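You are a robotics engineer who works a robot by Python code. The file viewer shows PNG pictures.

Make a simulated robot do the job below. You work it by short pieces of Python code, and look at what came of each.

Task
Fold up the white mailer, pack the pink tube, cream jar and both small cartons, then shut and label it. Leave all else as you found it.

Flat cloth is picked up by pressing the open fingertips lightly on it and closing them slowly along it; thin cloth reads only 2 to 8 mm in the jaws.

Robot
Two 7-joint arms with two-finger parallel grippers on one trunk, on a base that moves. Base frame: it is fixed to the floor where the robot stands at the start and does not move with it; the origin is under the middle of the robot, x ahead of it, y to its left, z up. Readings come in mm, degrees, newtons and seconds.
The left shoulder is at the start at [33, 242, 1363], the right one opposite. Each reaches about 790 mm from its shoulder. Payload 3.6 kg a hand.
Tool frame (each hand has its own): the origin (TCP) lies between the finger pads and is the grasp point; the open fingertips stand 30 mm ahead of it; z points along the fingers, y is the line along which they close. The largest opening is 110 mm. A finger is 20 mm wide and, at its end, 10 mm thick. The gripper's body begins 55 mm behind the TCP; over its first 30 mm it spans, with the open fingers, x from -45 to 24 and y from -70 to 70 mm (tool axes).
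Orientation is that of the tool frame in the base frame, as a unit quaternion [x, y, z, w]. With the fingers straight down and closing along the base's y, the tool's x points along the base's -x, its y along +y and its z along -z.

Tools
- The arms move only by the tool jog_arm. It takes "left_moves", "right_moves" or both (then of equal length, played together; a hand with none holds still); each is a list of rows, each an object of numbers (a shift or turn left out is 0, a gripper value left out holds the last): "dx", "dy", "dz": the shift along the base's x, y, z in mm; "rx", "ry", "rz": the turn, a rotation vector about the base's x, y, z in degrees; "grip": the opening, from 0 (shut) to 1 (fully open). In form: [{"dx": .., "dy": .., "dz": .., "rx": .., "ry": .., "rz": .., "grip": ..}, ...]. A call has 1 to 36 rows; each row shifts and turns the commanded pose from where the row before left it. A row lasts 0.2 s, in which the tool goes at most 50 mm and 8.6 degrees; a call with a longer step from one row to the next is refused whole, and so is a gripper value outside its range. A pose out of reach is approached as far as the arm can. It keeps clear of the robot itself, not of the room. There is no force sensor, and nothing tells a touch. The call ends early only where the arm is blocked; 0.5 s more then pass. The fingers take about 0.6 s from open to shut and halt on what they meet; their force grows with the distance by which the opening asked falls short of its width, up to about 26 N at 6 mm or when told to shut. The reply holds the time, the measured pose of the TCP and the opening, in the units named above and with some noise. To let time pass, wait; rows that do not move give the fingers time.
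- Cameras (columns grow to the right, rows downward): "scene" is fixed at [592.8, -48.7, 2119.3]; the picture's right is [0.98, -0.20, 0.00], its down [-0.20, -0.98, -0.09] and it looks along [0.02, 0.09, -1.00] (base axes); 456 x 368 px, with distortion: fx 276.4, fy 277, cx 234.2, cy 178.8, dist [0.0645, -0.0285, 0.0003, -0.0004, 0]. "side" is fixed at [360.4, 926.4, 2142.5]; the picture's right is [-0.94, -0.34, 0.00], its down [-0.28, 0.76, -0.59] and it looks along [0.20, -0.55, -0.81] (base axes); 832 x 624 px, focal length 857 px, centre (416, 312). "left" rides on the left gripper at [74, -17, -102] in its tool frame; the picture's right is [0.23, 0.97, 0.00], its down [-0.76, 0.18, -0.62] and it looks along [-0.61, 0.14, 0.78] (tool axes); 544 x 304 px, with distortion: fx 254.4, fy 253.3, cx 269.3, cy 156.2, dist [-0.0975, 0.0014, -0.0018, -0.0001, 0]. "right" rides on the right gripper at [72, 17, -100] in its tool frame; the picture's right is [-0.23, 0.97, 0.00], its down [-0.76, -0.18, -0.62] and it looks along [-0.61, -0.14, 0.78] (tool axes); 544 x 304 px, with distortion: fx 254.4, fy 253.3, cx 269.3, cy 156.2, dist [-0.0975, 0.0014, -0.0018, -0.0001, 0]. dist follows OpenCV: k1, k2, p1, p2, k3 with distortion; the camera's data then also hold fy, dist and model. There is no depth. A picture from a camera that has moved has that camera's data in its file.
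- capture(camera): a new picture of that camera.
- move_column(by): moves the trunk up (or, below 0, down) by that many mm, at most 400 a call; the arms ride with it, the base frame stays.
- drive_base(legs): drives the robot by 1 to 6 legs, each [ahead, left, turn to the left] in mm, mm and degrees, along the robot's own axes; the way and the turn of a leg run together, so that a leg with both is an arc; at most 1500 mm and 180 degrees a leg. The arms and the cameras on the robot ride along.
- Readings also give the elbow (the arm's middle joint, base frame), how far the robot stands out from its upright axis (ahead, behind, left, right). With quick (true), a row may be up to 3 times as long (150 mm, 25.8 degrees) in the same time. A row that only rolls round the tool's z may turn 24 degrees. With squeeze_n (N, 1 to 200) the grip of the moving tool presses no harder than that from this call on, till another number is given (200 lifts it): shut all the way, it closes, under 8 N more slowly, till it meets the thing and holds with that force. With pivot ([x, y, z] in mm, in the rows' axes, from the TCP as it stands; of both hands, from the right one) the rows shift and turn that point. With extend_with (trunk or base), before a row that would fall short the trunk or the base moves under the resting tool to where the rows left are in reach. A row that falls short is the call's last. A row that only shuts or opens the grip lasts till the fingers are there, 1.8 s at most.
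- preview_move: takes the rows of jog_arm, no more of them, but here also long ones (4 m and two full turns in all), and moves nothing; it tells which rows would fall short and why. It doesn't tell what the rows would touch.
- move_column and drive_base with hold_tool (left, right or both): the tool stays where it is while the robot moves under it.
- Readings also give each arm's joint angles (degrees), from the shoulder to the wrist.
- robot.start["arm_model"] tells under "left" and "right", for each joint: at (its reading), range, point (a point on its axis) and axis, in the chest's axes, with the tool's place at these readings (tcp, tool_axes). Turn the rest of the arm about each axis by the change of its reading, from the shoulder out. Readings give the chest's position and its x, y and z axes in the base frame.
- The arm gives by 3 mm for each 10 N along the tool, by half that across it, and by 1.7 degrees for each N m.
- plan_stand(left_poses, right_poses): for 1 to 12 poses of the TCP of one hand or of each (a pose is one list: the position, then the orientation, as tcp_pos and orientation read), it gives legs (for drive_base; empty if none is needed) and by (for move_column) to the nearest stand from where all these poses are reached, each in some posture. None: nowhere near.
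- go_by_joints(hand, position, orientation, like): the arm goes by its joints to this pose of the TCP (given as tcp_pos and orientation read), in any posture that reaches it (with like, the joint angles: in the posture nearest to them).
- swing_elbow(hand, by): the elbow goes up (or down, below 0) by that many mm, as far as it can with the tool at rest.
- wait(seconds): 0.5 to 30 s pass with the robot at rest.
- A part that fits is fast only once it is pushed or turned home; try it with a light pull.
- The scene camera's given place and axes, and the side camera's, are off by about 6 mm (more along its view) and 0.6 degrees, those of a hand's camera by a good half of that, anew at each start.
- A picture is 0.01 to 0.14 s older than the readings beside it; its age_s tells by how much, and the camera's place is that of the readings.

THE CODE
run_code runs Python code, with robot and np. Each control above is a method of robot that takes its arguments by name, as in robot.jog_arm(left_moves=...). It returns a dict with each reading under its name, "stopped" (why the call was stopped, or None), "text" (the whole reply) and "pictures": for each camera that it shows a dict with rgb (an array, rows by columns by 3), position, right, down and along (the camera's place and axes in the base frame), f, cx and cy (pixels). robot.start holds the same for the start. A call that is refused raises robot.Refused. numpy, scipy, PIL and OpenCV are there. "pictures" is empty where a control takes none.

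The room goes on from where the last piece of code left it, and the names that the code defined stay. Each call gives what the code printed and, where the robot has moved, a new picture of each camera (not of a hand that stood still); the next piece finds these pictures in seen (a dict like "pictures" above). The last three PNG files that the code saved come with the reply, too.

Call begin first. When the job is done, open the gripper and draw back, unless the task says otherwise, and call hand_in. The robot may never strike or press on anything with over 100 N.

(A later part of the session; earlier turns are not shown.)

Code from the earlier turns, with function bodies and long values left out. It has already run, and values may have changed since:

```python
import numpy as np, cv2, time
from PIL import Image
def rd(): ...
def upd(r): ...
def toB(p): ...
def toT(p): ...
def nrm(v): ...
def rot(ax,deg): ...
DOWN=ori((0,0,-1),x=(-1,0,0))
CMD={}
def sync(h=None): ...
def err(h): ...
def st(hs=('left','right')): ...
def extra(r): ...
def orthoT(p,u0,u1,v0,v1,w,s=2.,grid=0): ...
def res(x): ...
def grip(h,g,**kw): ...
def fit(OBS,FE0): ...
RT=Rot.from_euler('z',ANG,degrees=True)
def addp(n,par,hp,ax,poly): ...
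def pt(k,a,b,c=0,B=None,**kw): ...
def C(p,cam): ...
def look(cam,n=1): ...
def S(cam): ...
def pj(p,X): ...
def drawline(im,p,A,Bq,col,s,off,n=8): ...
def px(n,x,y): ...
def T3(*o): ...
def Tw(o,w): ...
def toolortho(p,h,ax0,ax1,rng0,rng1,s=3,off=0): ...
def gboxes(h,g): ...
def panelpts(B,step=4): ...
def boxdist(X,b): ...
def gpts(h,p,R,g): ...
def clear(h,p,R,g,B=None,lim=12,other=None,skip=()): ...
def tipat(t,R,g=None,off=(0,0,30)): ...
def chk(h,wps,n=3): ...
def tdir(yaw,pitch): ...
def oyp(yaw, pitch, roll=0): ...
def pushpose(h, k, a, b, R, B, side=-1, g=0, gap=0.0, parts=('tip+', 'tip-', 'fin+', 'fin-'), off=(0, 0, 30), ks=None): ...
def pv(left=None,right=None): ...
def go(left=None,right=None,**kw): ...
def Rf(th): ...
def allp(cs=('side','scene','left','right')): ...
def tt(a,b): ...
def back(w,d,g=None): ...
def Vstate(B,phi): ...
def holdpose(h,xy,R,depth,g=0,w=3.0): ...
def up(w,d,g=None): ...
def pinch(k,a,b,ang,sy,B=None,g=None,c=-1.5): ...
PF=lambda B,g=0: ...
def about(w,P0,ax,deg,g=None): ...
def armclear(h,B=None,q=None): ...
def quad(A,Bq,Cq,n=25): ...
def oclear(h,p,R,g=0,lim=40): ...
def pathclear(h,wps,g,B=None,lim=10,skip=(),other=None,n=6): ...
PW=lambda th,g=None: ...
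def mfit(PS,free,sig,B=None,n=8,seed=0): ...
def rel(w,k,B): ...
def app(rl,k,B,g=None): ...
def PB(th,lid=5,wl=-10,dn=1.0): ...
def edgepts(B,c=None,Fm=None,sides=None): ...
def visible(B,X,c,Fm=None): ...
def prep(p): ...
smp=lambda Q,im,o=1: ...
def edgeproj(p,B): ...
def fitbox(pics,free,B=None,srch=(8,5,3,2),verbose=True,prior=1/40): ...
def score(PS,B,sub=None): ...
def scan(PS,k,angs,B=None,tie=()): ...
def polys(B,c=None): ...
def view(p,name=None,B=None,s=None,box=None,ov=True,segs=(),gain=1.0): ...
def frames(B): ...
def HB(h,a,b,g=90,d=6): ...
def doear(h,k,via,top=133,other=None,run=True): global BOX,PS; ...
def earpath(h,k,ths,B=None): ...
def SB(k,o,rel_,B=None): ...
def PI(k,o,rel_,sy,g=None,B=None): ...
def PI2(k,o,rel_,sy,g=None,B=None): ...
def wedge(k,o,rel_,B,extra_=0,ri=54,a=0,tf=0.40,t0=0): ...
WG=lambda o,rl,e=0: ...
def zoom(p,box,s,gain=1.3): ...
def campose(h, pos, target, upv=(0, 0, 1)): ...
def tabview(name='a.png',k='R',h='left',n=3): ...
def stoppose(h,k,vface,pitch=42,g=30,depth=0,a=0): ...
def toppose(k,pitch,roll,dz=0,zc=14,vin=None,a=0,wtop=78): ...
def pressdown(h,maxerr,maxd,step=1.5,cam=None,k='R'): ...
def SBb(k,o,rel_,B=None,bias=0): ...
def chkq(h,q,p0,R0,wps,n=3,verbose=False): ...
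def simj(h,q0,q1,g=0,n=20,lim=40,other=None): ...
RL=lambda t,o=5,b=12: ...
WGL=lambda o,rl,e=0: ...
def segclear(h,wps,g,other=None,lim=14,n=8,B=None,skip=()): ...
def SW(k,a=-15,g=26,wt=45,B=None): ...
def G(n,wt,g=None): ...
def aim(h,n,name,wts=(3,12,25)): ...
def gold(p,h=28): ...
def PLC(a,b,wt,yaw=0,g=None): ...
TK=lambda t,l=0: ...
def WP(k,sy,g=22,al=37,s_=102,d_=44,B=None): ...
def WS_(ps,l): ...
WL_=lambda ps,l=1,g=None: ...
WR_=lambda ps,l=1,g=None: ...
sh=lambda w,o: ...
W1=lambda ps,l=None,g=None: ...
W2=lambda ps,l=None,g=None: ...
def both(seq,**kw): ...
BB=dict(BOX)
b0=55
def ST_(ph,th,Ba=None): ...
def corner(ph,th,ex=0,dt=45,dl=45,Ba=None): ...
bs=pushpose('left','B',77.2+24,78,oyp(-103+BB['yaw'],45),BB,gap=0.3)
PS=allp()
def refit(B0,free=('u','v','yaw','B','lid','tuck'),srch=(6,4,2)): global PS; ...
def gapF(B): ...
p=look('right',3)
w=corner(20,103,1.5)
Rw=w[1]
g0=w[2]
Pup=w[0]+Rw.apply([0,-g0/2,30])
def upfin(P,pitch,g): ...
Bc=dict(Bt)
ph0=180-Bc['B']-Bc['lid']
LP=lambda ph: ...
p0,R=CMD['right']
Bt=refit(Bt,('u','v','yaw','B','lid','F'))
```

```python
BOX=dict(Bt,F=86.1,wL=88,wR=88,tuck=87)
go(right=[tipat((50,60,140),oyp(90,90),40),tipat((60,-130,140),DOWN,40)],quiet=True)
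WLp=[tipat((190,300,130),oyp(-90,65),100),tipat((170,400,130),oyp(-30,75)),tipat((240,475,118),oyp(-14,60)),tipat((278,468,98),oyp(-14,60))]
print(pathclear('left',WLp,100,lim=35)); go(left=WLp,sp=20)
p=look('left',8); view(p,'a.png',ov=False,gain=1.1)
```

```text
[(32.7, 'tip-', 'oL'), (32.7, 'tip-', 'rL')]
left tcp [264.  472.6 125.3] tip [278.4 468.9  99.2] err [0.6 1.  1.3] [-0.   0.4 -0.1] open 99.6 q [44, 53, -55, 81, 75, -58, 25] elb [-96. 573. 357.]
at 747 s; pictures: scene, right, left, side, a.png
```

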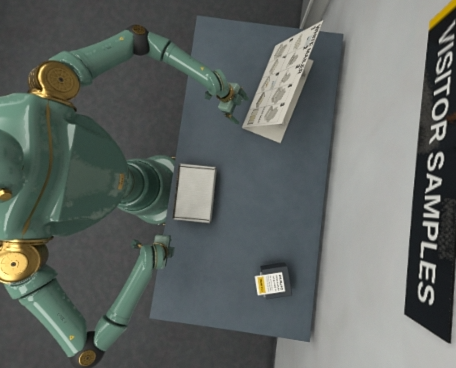

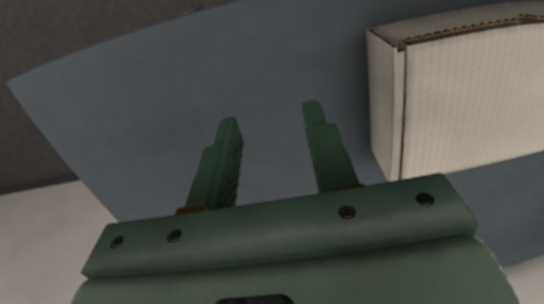

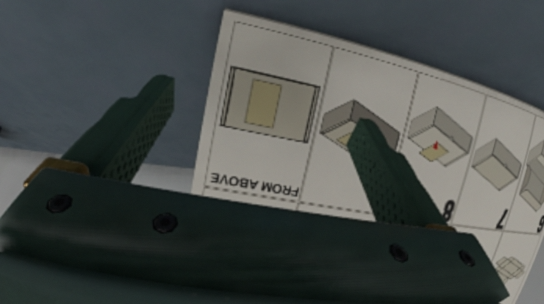

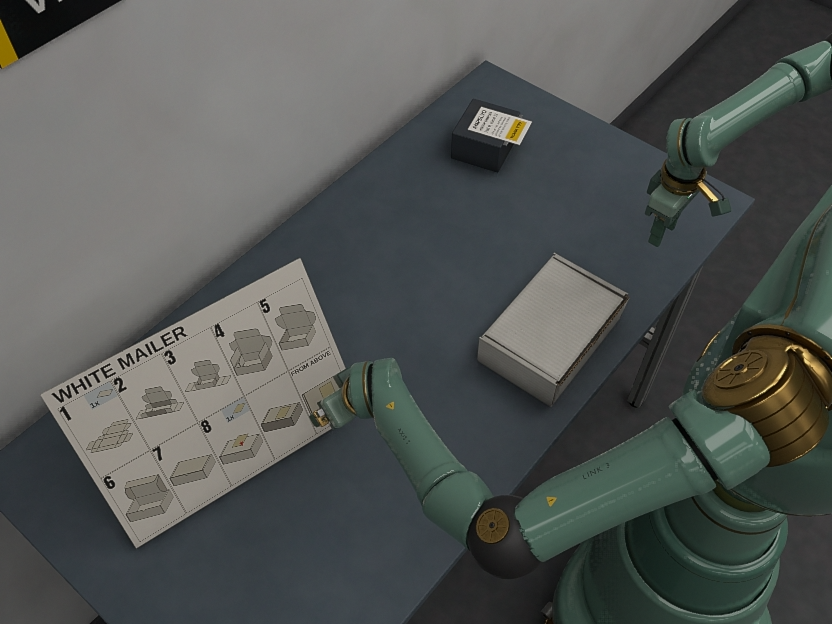

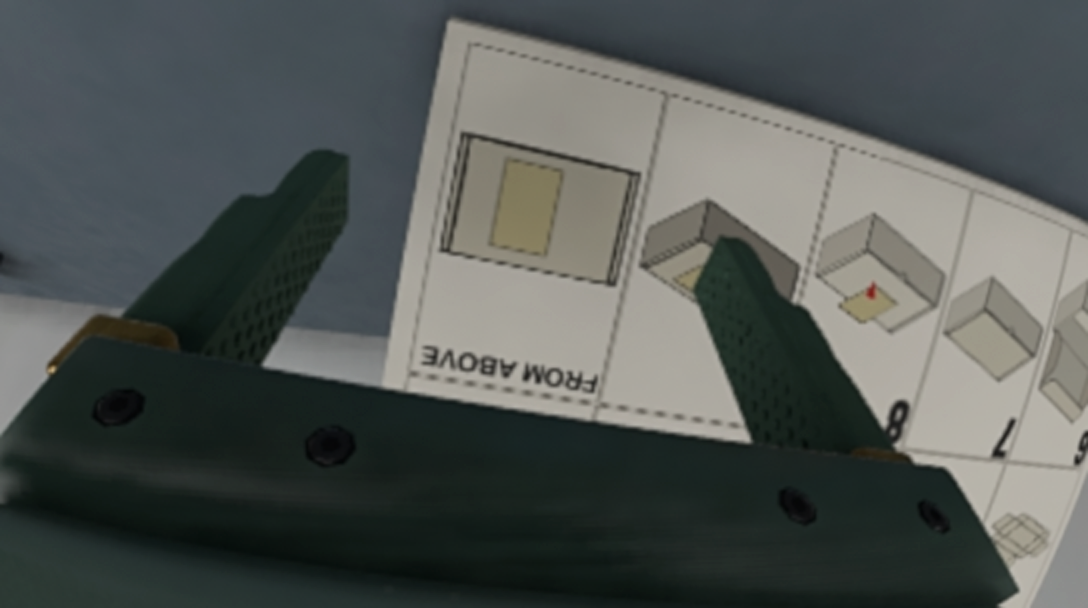

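```python
pc=p
A0=np.array([289,423,0.]); e1=nrm(np.array([393,833,0.])-A0); e2=np.array([437,387,265.])-A0; e2=nrm(e2-e1*(e2@e1))
s=11; X,Y=np.meshgrid(np.arange(100,-5,-1/s),np.arange(115,35,-1/s)); P=A0+X[...,None]*e1+Y[...,None]*e2
uv=pj(pc,P.reshape(-1,3)).reshape(*X.shape,2).astype(np.float32); im=cv2.remap(pc['rgb'],uv[...,0],uv[...,1],cv2.INTER_LANCZOS4)
Image.fromarray(np.clip(im*1.4,0,255).astype(np.uint8)).save('b.png'); print(im.shape)
```

```text
(880, 1155, 3)
at 747 s; pictures: b.png
```

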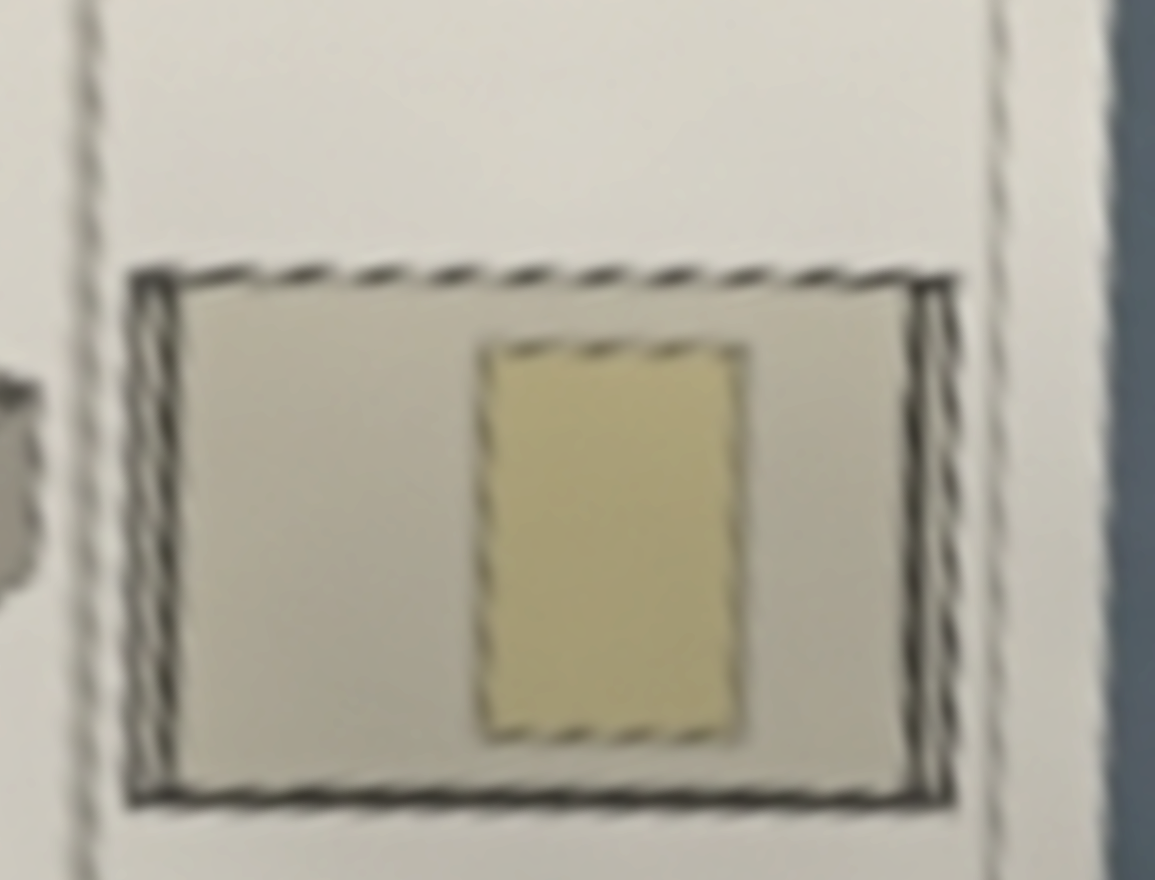

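```python
go(left=[tipat((230,470,130),oyp(-14,60),0),tipat((110,420,170),DOWN,0)],quiet=True)
SD=look('side',6); SC=look('scene',6)
view(SD,'a.png',ov=False,box=(440,85,545,180),gain=1.3); view(SC,'b.png',ov=False,box=(245,252,302,306),gain=1.1)
print(toT([607,-392,925]),toT([719,-400,925]))
```

```text
[ 432.  -233.7   75. ] [ 540. -203.   75.]
at 749 s; pictures: scene, left, side, a.png, b.png
```

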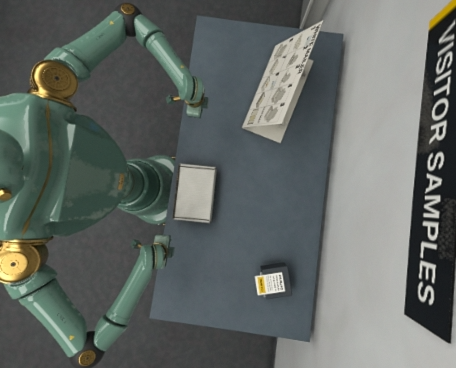

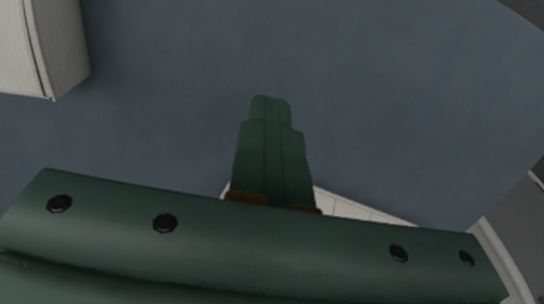

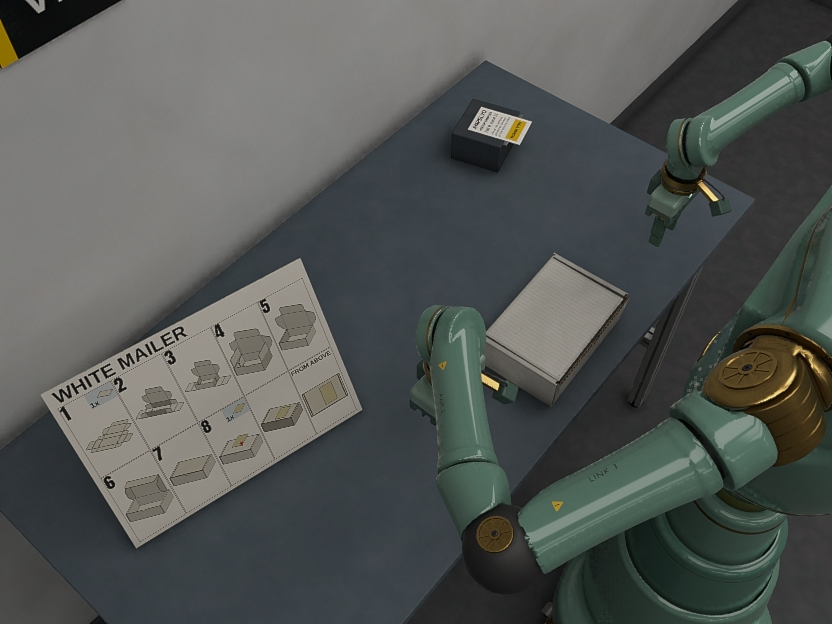

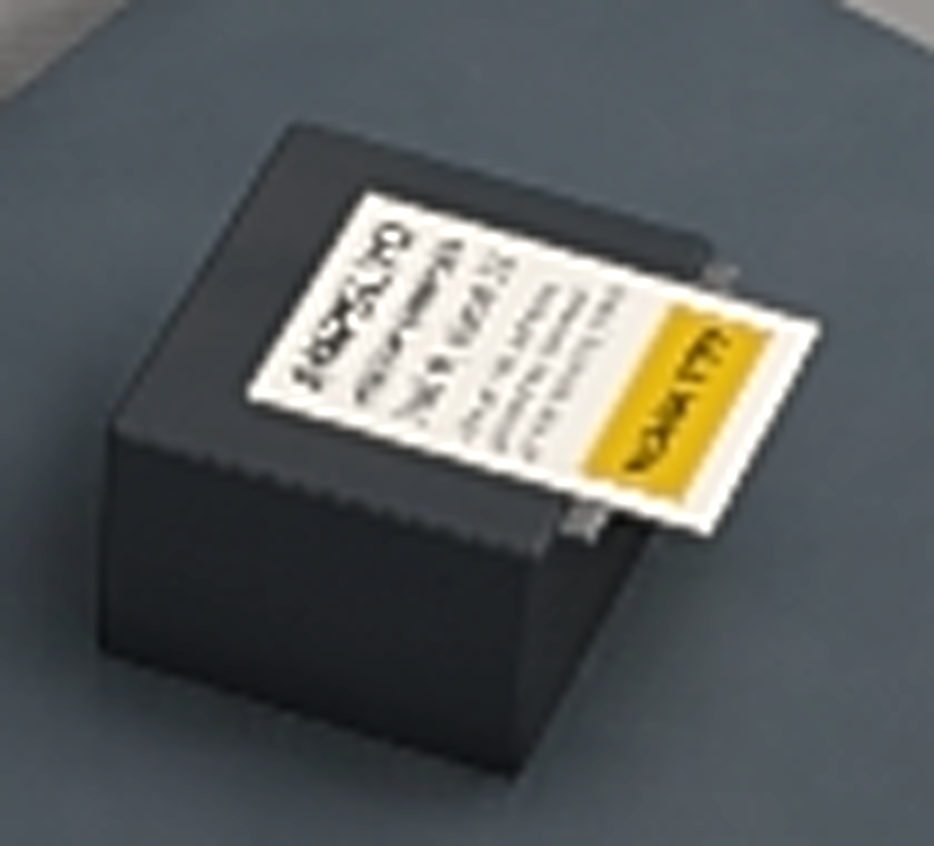

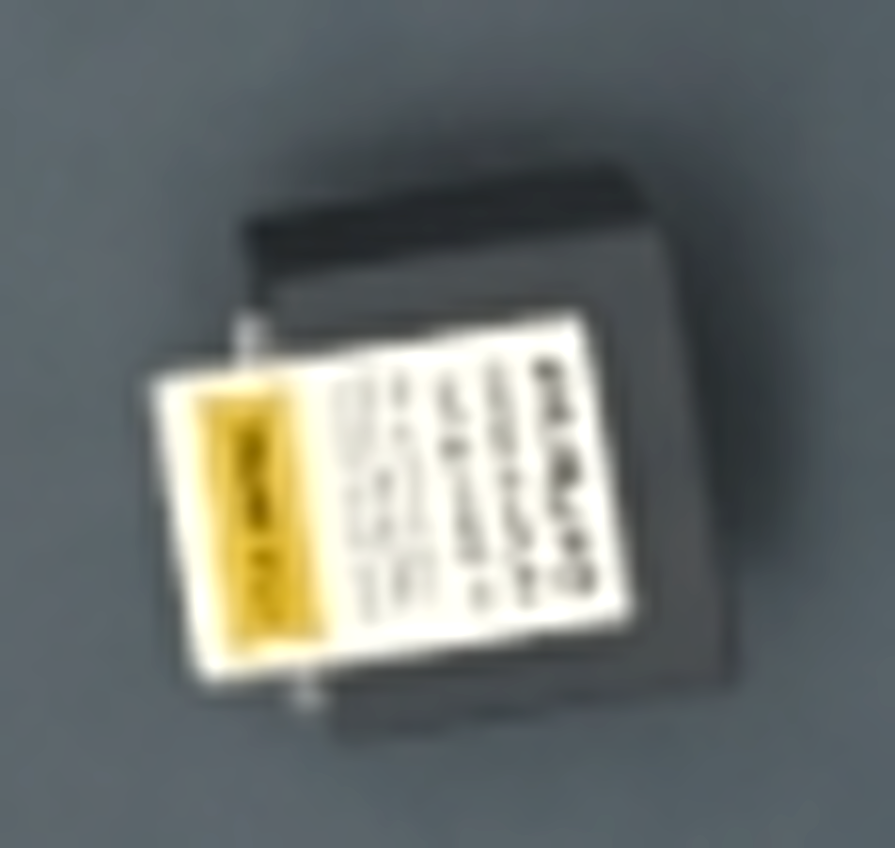

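```python
LC=[]
for a,b in (((713,537),(150,375)),((822,322),(203,688)),((368,191),(634,617)),((246,397),(580,313))):
    X,e=T3(('a',*a),('b',*b)); LC.append(X); print(X,e)
LC=np.array(LC); ax=(LC[2]+LC[3]-LC[0]-LC[1])/2; print(np.linalg.norm(ax),np.degrees(np.arctan2(ax[1],ax[0])),np.linalg.norm(LC[0]-LC[1]))
print('bar',T3(('a',583,525),('b',248,328)),T3(('a',722,275),('b',308,697)),'foot',Tw(('a',517,782),0),Tw(('a',100,650),0))
yl=np.degrees(np.arctan2(ax[1],ax[0])); near=(LC[0]+LC[1])/2
PG=tipat(near+nrm(ax)*14,oyp(yl,0,-90))
Pv=tipat(near+nrm(ax)*(-30)+[0,0,60],oyp(yl,60,0))
def pose7(w): return toB(w[0]).tolist()+(RT*w[1]).as_quat().tolist()
print(robot.plan_stand(right_poses=[pose7(PG),pose7(back(PG,60)),pose7(Pv)])['text'])
```

```text
[ 425.5 -215.    76.3] [0.4, 0.4]
[ 449.8 -292.4   74.6] [0.4, 0.4]
[ 559.5 -258.1   76.6] [0.9, 0.9]
[ 537.  -183.    76.6] [0.3, 0.3]
115.47779613045435 16.68105825189807 81.08870289175286
bar (array([ 450.3, -199. ,   76.7]), [0.2, 0.2]) (array([ 477.6, -290.7,   74.5]), [0.3, 0.3]) foot [ 454.1 -188.     0. ] [ 558.4 -159.1    0. ]
legs: [[75.0, 0.0, 0.0]]
by: -200.0
at 749 s; pictures: scene, side
```

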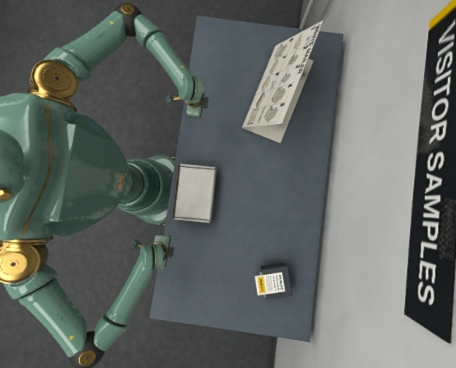

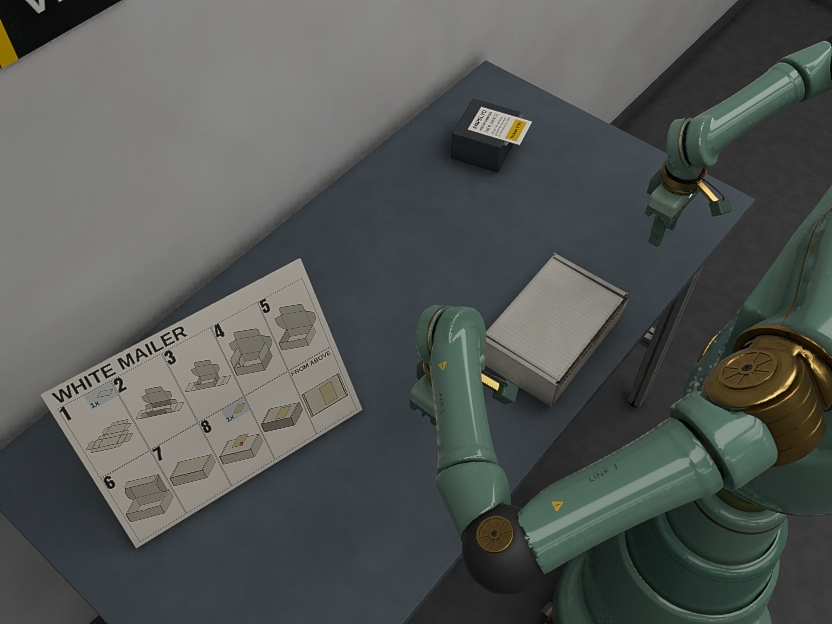

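```python
go(left=[tipat((110,440,290),DOWN,0)],right=[tipat((110,-170,270),DOWN,30)],quiet=True)
r=upd(robot.move_column(by=-130)); print(extra(r)); sync(); st(); print(toT(rd()['chest position']),rd()['chest axes'],rd()['stands out'])
r=upd(robot.drive_base(legs=[[15,-120,0]])); print(extra(r)); sync(); st(); print(toT(rd()['chest position']))
```

```text
[]
left tcp [111.6 441.1 192.4] tip [111.5 441.  162.4] err [0. 0. 0.] [0. 0. 0.] open 0.1 q [81, 73, -70, 121, 130, -119, 87] elb [-107.  631.  353.]
right tcp [ 111.4 -169.4  169.5] tip [ 111.4 -169.4  139.5] err [0. 0. 0.] [0. 0. 0.] open 29.5 q [93, 64, -88, 127, 122, -109, 98] elb [ -47. -415.  363.]
[-232.9   95.8  374.8] [[0.9376, -0.3281, -0.1149], [0.3303, 0.9439, -0.0001], [0.1084, -0.0379, 0.9934]] [445.0, 299.0, 602.0, 574.0]
[]
left tcp [128.9 320.8 192.4] tip [128.6 320.8 162.4] err [0. 0. 0.] [0. 0. 0.] open 0.1 q [81, 73, -70, 121, 130, -119, 87] elb [-85. 511. 352.]
right tcp [ 127.6 -290.6  168.8] tip [ 127.6 -290.6  138.8] err [0. 0. 0.] [0. 0. 0.] open 29.5 q [93, 64, -88, 127, 122, -109, 98] elb [ -30. -535.  363.]
[-215.6  -24.4  376.2]
at 754 s; pictures: scene, right, left, side
```

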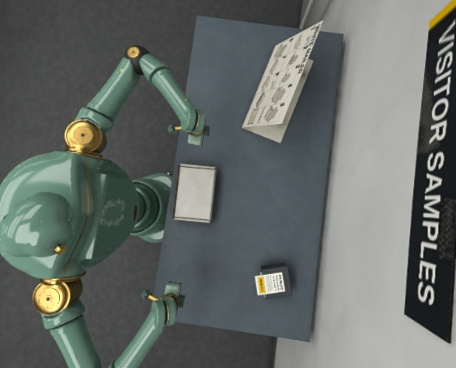

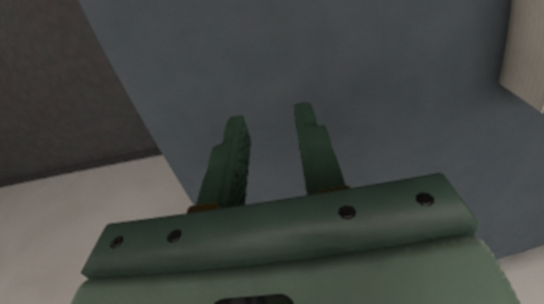

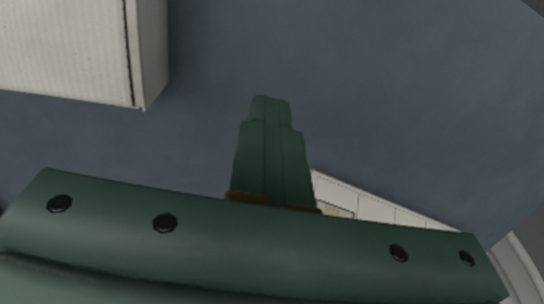

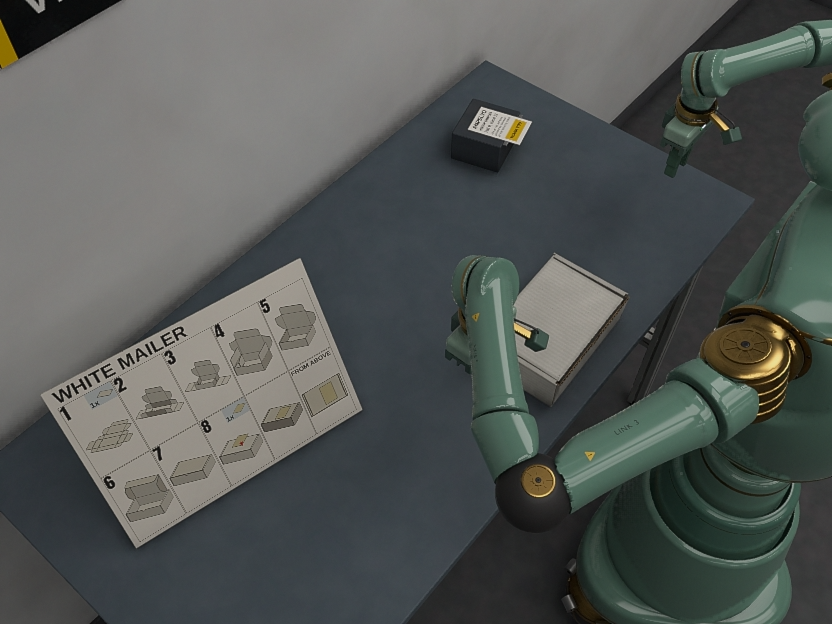

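```python
Wv=[tipat((260,-290,140),oyp(yl,70),90),tipat((420,-259,125),oyp(yl,60),90)]
print(pathclear('right',Wv,90,lim=20)); chk('right',Wv)
go(right=Wv,sp=22); PA=look('right',5); view(PA,'a.png',ov=False,segs=[(LC[i],LC[(i+1)%4]) for i in range(4)])
Wp=[tipat((340,-283,130),oyp(yl,45,-40),26),tipat((370,-274,100),oyp(yl,15,-90)),back(PG,60,26)]
print(pathclear('right',Wp,26,lim=20)); chk('right',Wp+[PG]); print(pv(right=Wp+[PG]))
```

```text
[]
[ 250. -293.  168.] e 0.0 [83, 60, -78, 112, 99, -91, 63] marg 32 elb [ -13. -520.  338.]
[ 406. -263.  151.] e 0.0 [81, 38, -74, 75, 87, -76, 42] marg 61 elb [  63. -434.  310.]
right tcp [ 406.2 -264.8  149.3] tip [ 420.5 -260.5  123.3] err [ 0.6 -1.5 -1.7] [-0.2  0.   0.1] open 89.4 q [80, 38, -74, 75, 87, -76, 42] elb [  60. -436.  308.]
[(18.6, 'body', 'TABLE')]
[ 320. -289.  151.] e 0.0 [72, 60, -75, 108, 64, -59, 17] marg 36 elb [ -24. -521.  305.]
[ 342. -282.  108.] e 0.0 [51, 57, -71, 101, -15, -31, 10] marg 43 elb [ -48. -510.  242.]
[ 365. -275.   76.] e 0.0 [30, 40, -44, 84, -80, -19, 47] marg 60 elb [ -70. -449.  151.]
[ 422. -258.   76.] e 0.0 [42, 33, -51, 69, -93, -18, 61] marg 56 elb [ -18. -413.  160.]
every row is in reach
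at 758 s; pictures: scene, right, side, a.png
```

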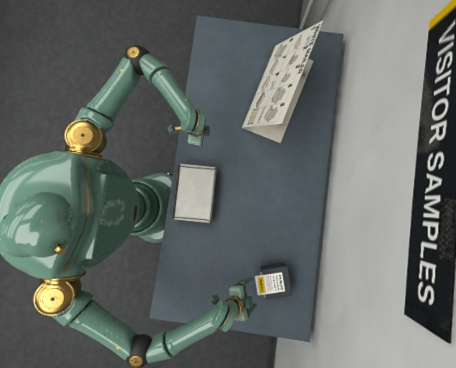

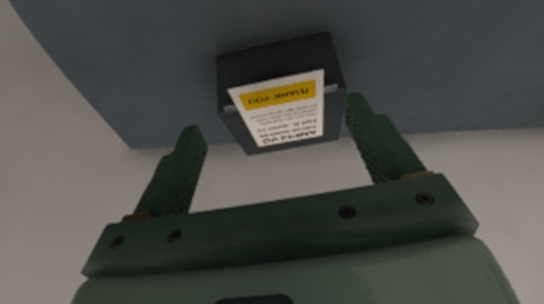

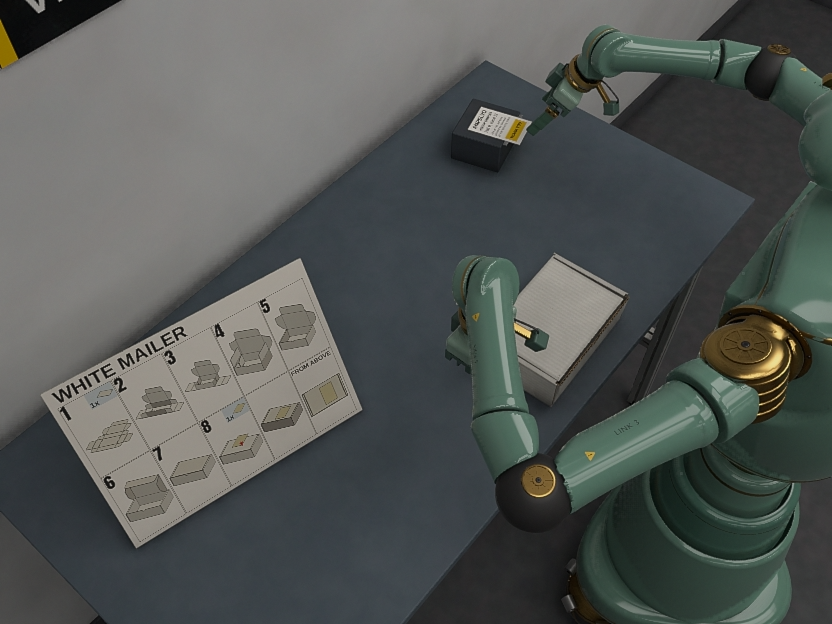

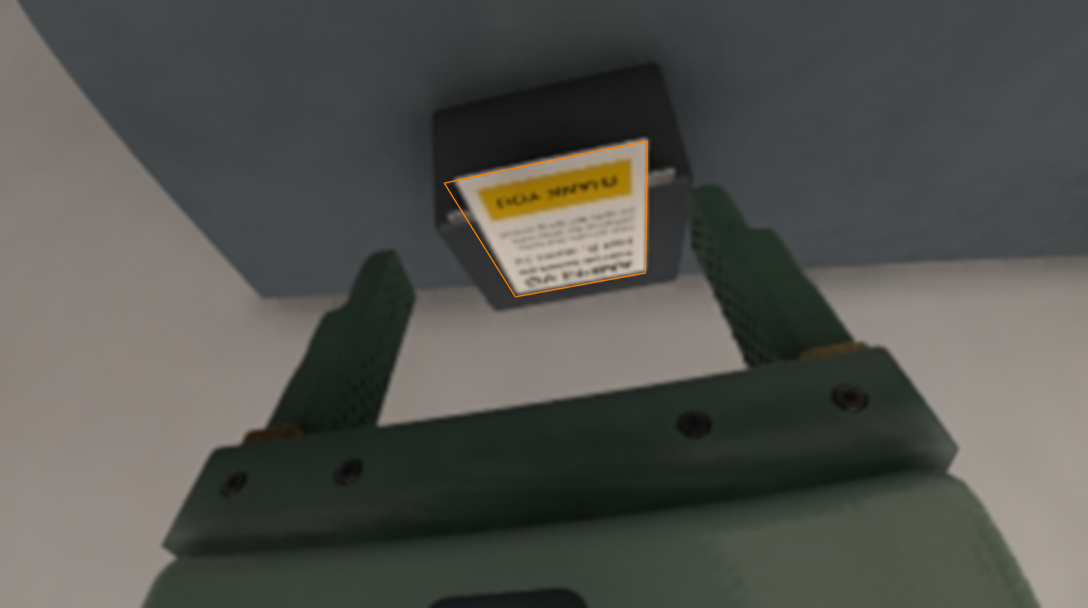

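```python
st()
print(Wp, PG, near, ax)
```

```text
left tcp [128.8 320.2 192.6] tip [128.5 320.2 162.6] err [-0.1 -0.6  0.2] [0. 0. 0.] open 0.1 q [81, 73, -70, 121, 130, -119, 87] elb [-85. 511. 352.]
right tcp [ 406.2 -264.8  149.3] tip [ 420.5 -260.5  123.3] err [ 0.6 -1.5 -1.7] [-0.2  0.   0.1] open 89.4 q [80, 38, -74, 75, 87, -76, 42] elb [  60. -436.  308.]
[(array([ 319.7, -289.1,  151.2]), Rotation.from_matrix(array([[-0.3, -0.7,  0.7],
                            [-0.8,  0.6,  0.2],
                            [-0.5, -0.5, -0.7]])), 26), (array([ 342.2, -282.3,  107.8]), Rotation.from_matrix(array([[ 0.3, -0.2,  0.9],
                            [-1. , -0.1,  0.3],
                            [-0. , -1. , -0.3]])), None), (array([ 364.8, -275.5,   75.6]), Rotation.from_matrix(array([[ 0.3, -0. ,  1. ],
                            [-1. ,  0. ,  0.3],
                            [-0. , -1. , -0. ]])), 26)] (array([ 422.3, -258.3,   75.6]), Rotation.from_matrix(array([[ 0.3, -0. ,  1. ],
                            [-1. ,  0. ,  0.3],
                            [-0. , -1. , -0. ]])), None) [ 437.6 -253.7   75.5] [110.6  33.1   1.1]
at 758 s; pictures: none, as the robot has not moved
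```

```python
PS=allp()
Image.fromarray(np.asarray(PS[0]['rgb'])).save('a.png')
view(PS[3],'b.png',ov=False,s=2)
view(PS[1],'c.png',ov=False,s=2,box=(0,0,456,368))
```

```text
at 758 s; pictures: a.png, b.png, c.png
```

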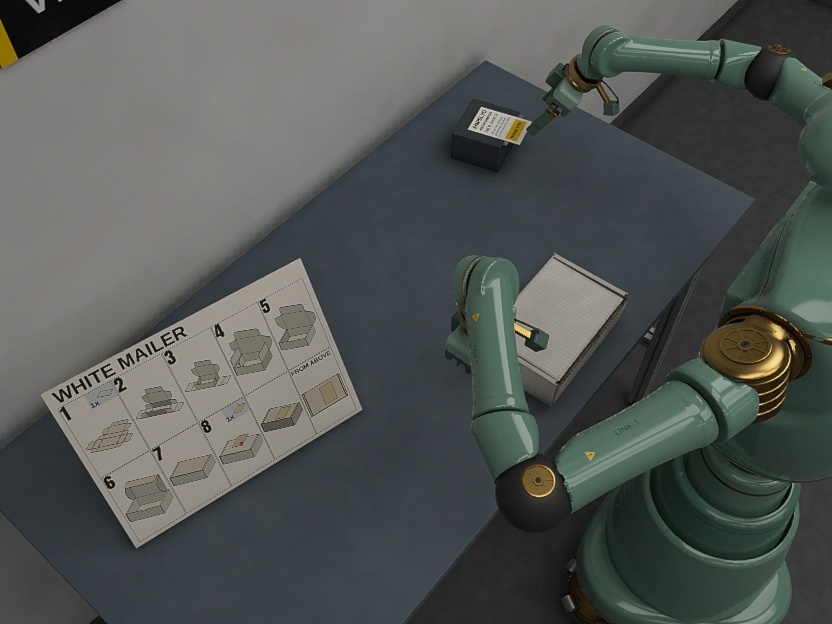

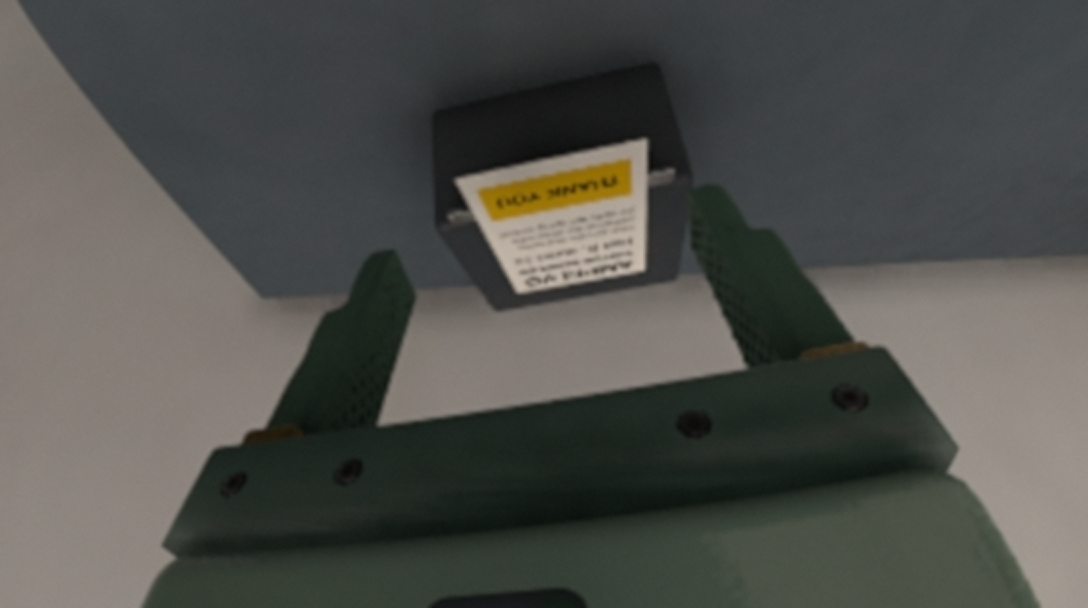

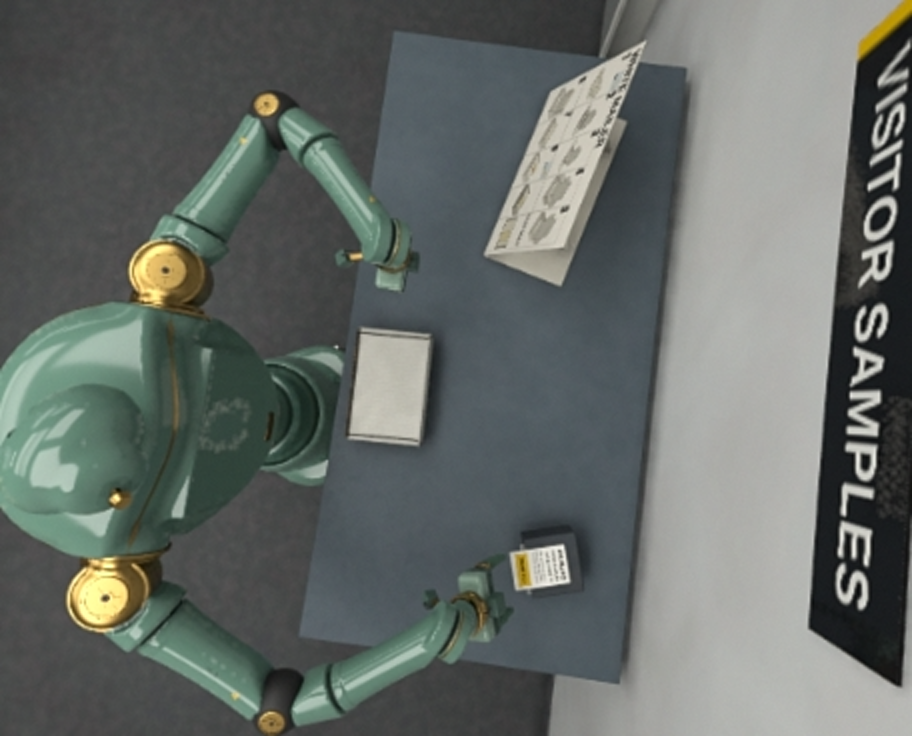

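```python
near=np.array([437.,-252.2,75.8]); 
PG=tipat(near+nrm(ax)*14,oyp(yl,0,-90))
Wp=[tipat((340,-283,130),oyp(yl,45,-40),26),tipat((370,-274,100),oyp(yl,15,-90)),back(PG,50,26)]
print(chk('right',Wp))
go(right=Wp)
st()
PS=allp()
view(PS[3],'a.png',ov=False,s=2,gain=1.3)
view(PS[0],'b.png',ov=False,box=(420,40,680,220),gain=1.3)
```

```text
[ 320. -289.  151.] e 0.0 [72, 60, -75, 108, 64, -59, 17] marg 36 elb [ -24. -521.  305.]
[ 342. -282.  108.] e 0.0 [51, 57, -71, 101, -15, -31, 10] marg 43 elb [ -48. -510.  242.]
[ 374. -271.   76.] e 0.0 [32, 38, -44, 82, -81, -18, 47] marg 61 elb [ -63. -441.  149.]
None
right tcp [ 374.  -273.3   75.3] tip [ 402.7 -264.6   75.2] err [ 0.2 -2.2 -0.6] [0.2 0.2 0.1] open 25.6 q [33, 39, -47, 82, -80, -20, 48] elb [ -58. -444.  153.]
left tcp [128.8 320.2 192.6] tip [128.5 320.2 162.6] err [-0.1 -0.6  0.2] [0. 0. 0.] open 0.1 q [81, 73, -70, 121, 130, -119, 87] elb [-85. 511. 352.]
right tcp [ 374.  -273.3   75.3] tip [ 402.7 -264.6   75.2] err [ 0.2 -2.2 -0.6] [0.2 0.2 0.1] open 25.6 q [33, 39, -47, 82, -80, -20, 48] elb [ -58. -444.  153.]
at 762 s; pictures: scene, right, side, a.png, b.png
```

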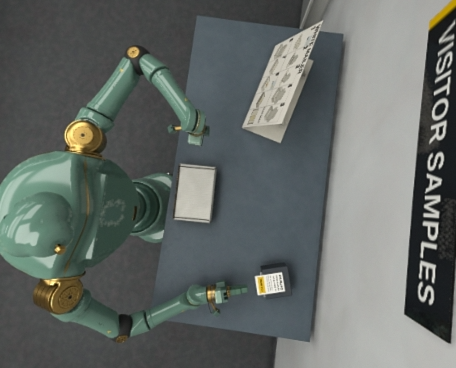

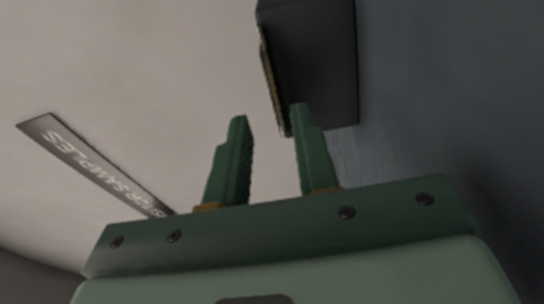

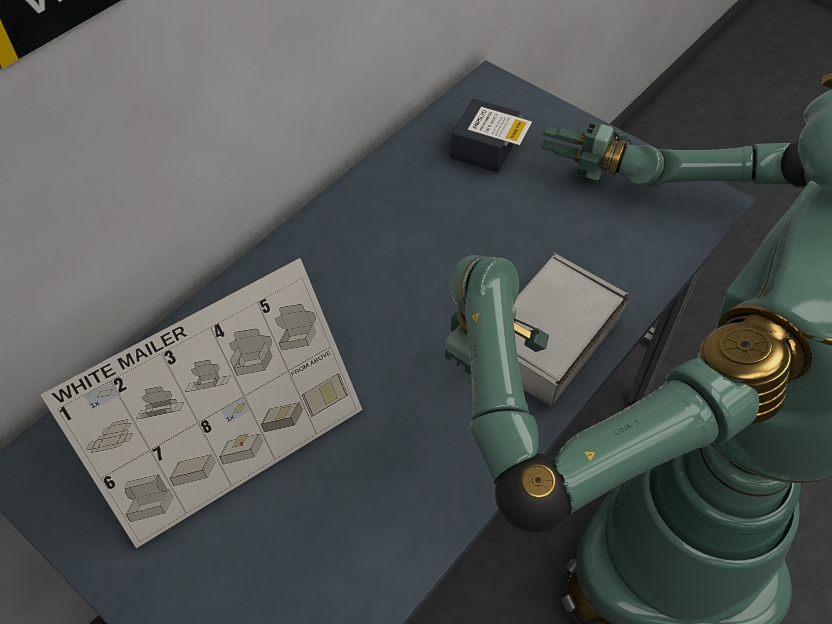

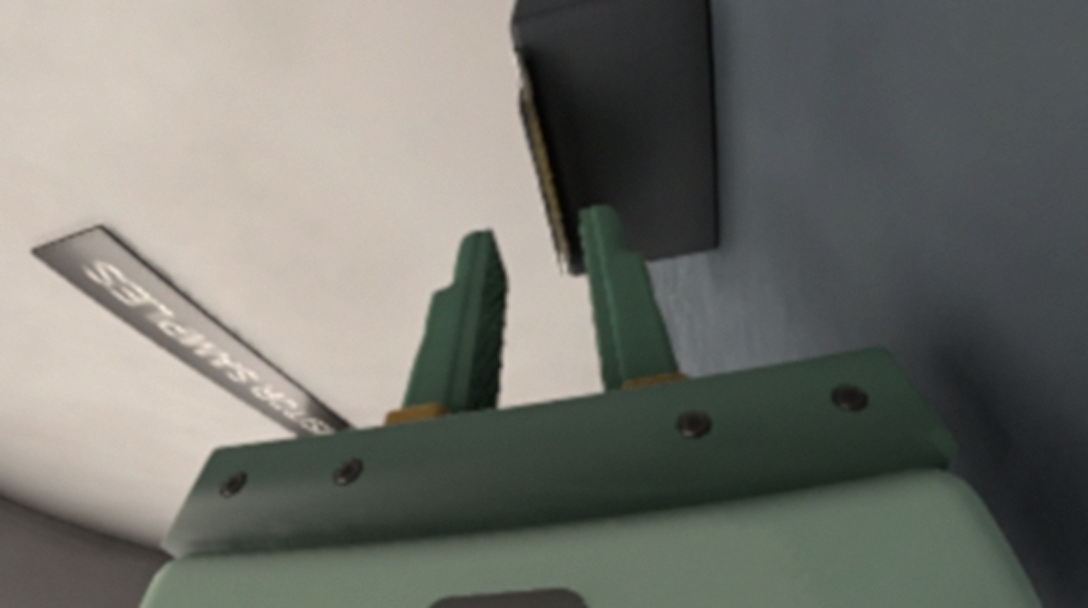

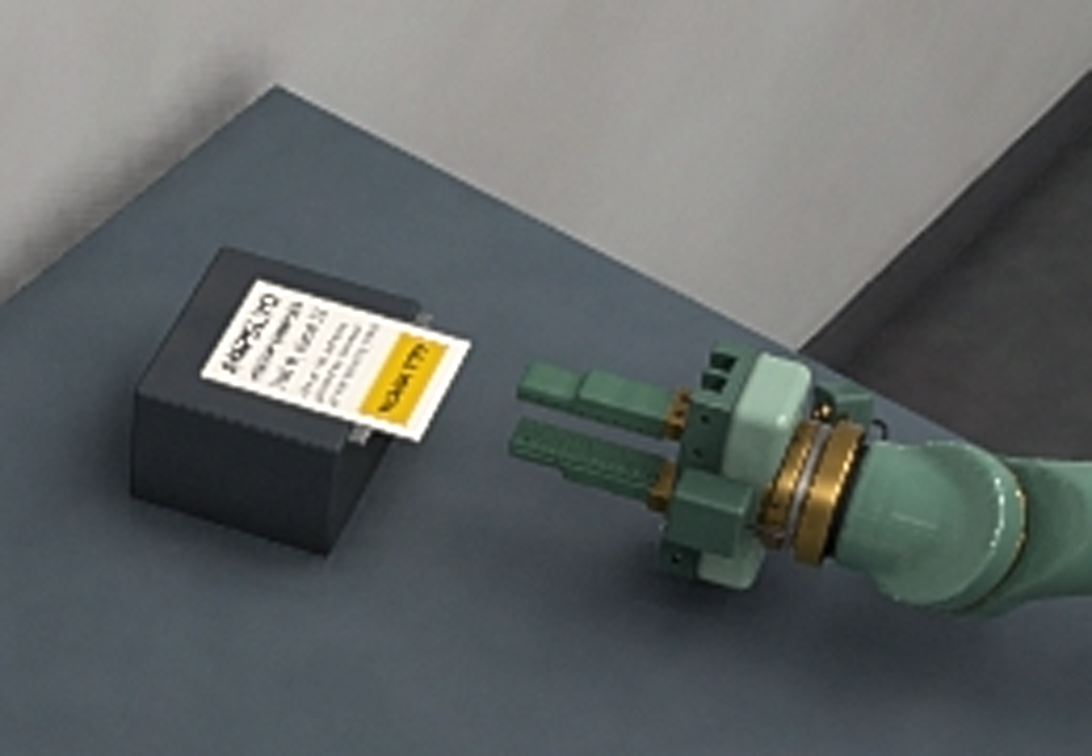

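```python
LC=np.array(LC,float); LC[1]=(448.5,-288.5,76)
segs=[(LC[i],LC[(i+1)%4]) for i in range(4)]
view(PS[3],'a.png',ov=False,box=(220,0,380,160),gain=2.2)
view(PS[3],'b.png',ov=False,box=(220,0,380,160),gain=2.2,segs=segs)
print(toT(PS[3]['position']))
```

```text
[ 292.2 -382.1   56.9]
at 762 s; pictures: a.png, b.png
```

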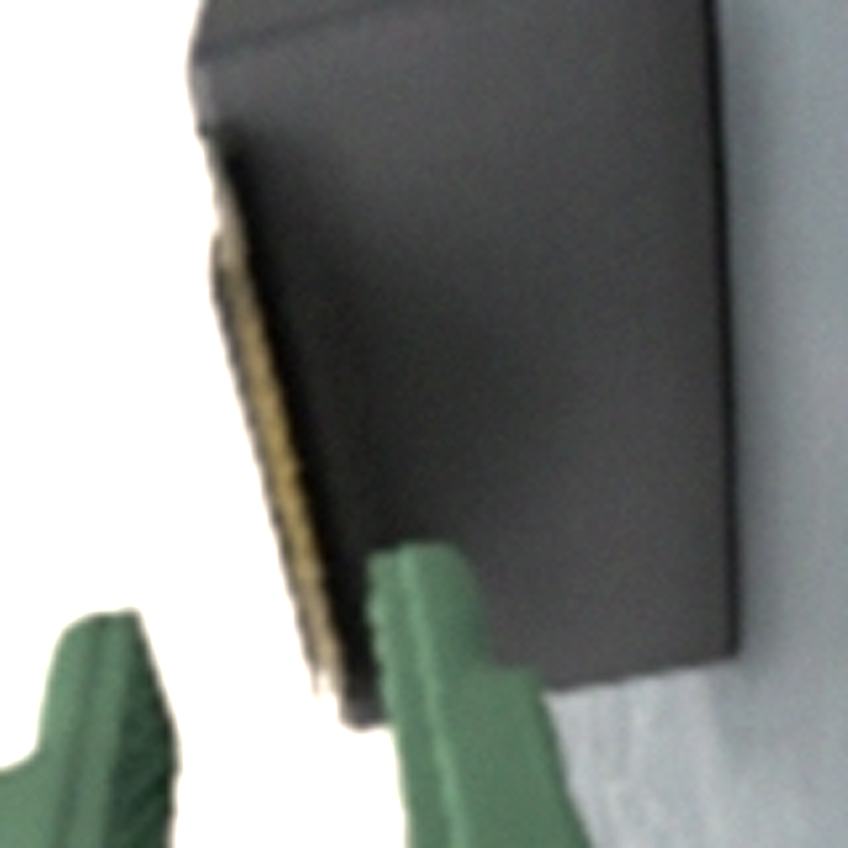

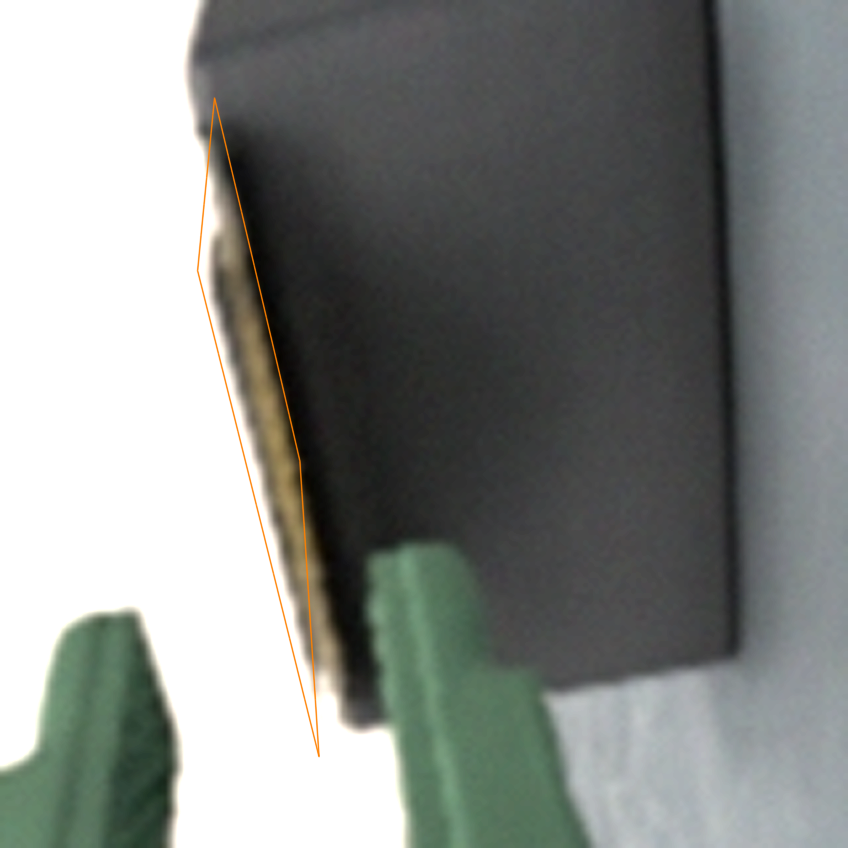

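```python
view(PA,'c.png',ov=False,s=2)
print(T3(('a',214,243),('c',455,178)))
print(T3(('a',314,690),('c',648,139)))
view(PS[0],'d.png',ov=False,box=(450,90,550,170),gain=1.2,segs=segs)
```

```text
(array([ 451. , -288.9,   72.6]), [1.3, 1.3])
(array([ 433.2, -215.2,   73.5]), [4.9, 4.9])
at 762 s; pictures: c.png, d.png
```

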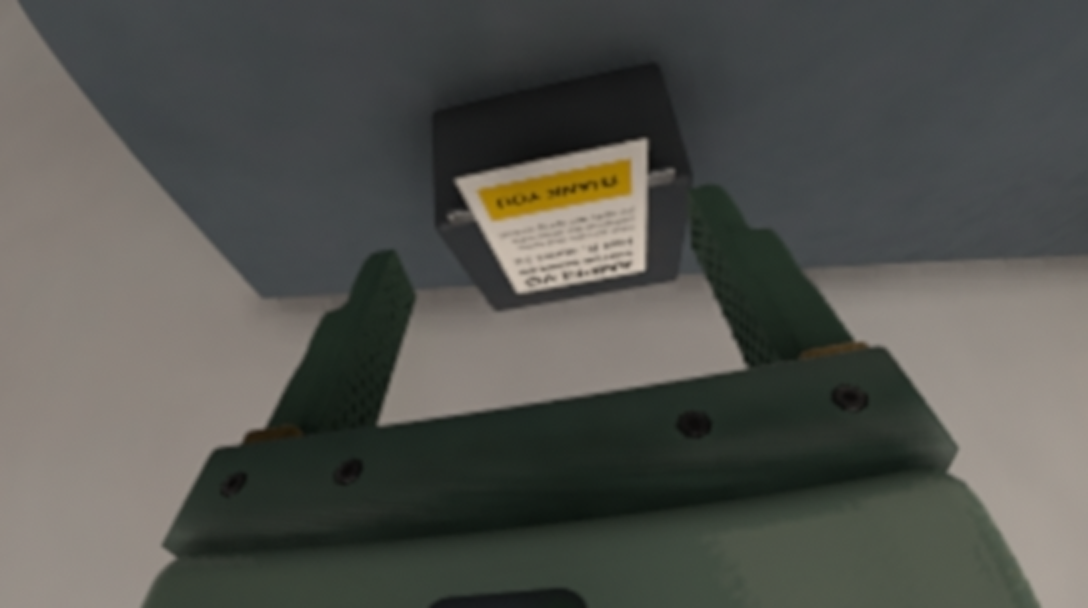

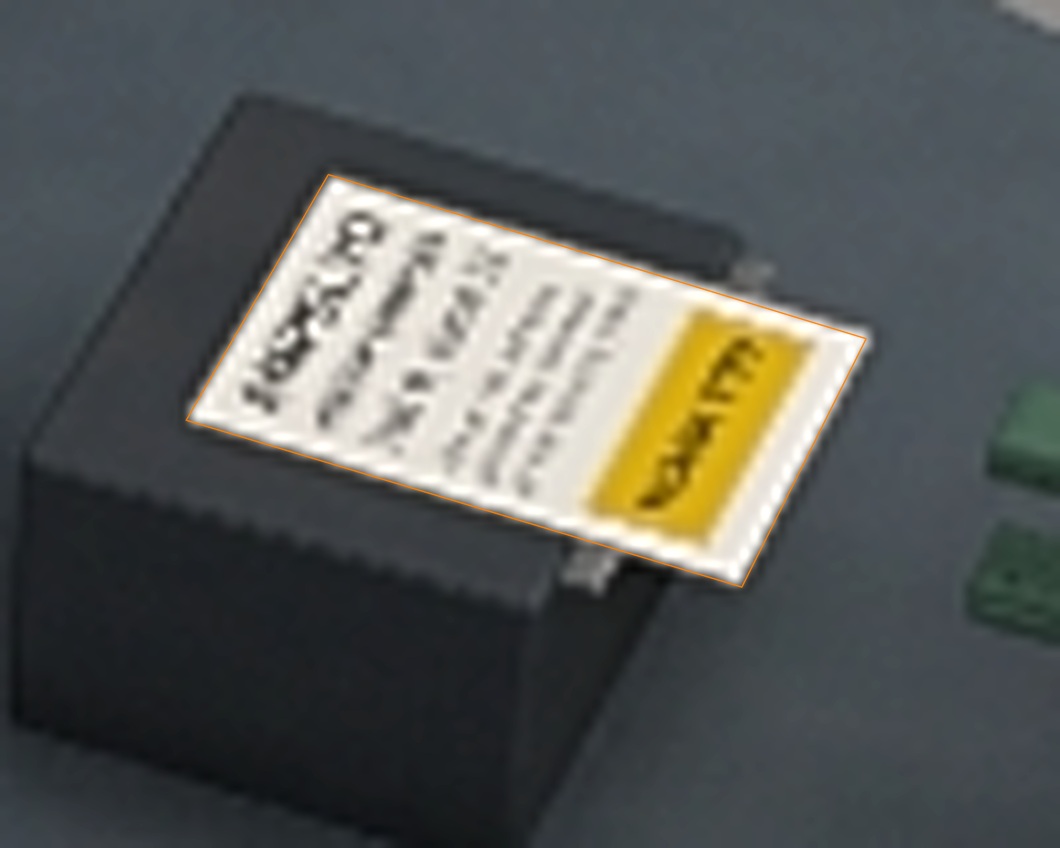

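```python
near=np.array([437.5,-252.0,74.6]); axl=np.array([np.cos(np.radians(yl)),np.sin(np.radians(yl)),0])
PG=tipat(near+axl*15+[0,1.5,0],oyp(yl,0,-90))
go(right=[back(PG,20,26),PG],sp=12)
PS=allp()
view(PS[3],'a.png',ov=False,box=(180,0,400,220),gain=1.8)
view(PS[0],'b.png',ov=False,box=(440,80,600,190),gain=1.3)
o=orthoT(PS[1],330,600,-380,-140,76,4,True)
Image.fromarray(o).save('c.png') if isinstance(o,np.ndarray) else o.save('c.png')
```

```text
right tcp [ 423.4 -256.    74. ] tip [ 452.2 -247.4   73.9] err [ 0.3 -1.2 -0.6] [0.2 0.2 0.1] open 25.6 q [43, 33, -52, 68, -90, -19, 60] elb [ -16. -411.  158.]
at 763 s; pictures: scene, right, side, a.png, b.png, c.png
```

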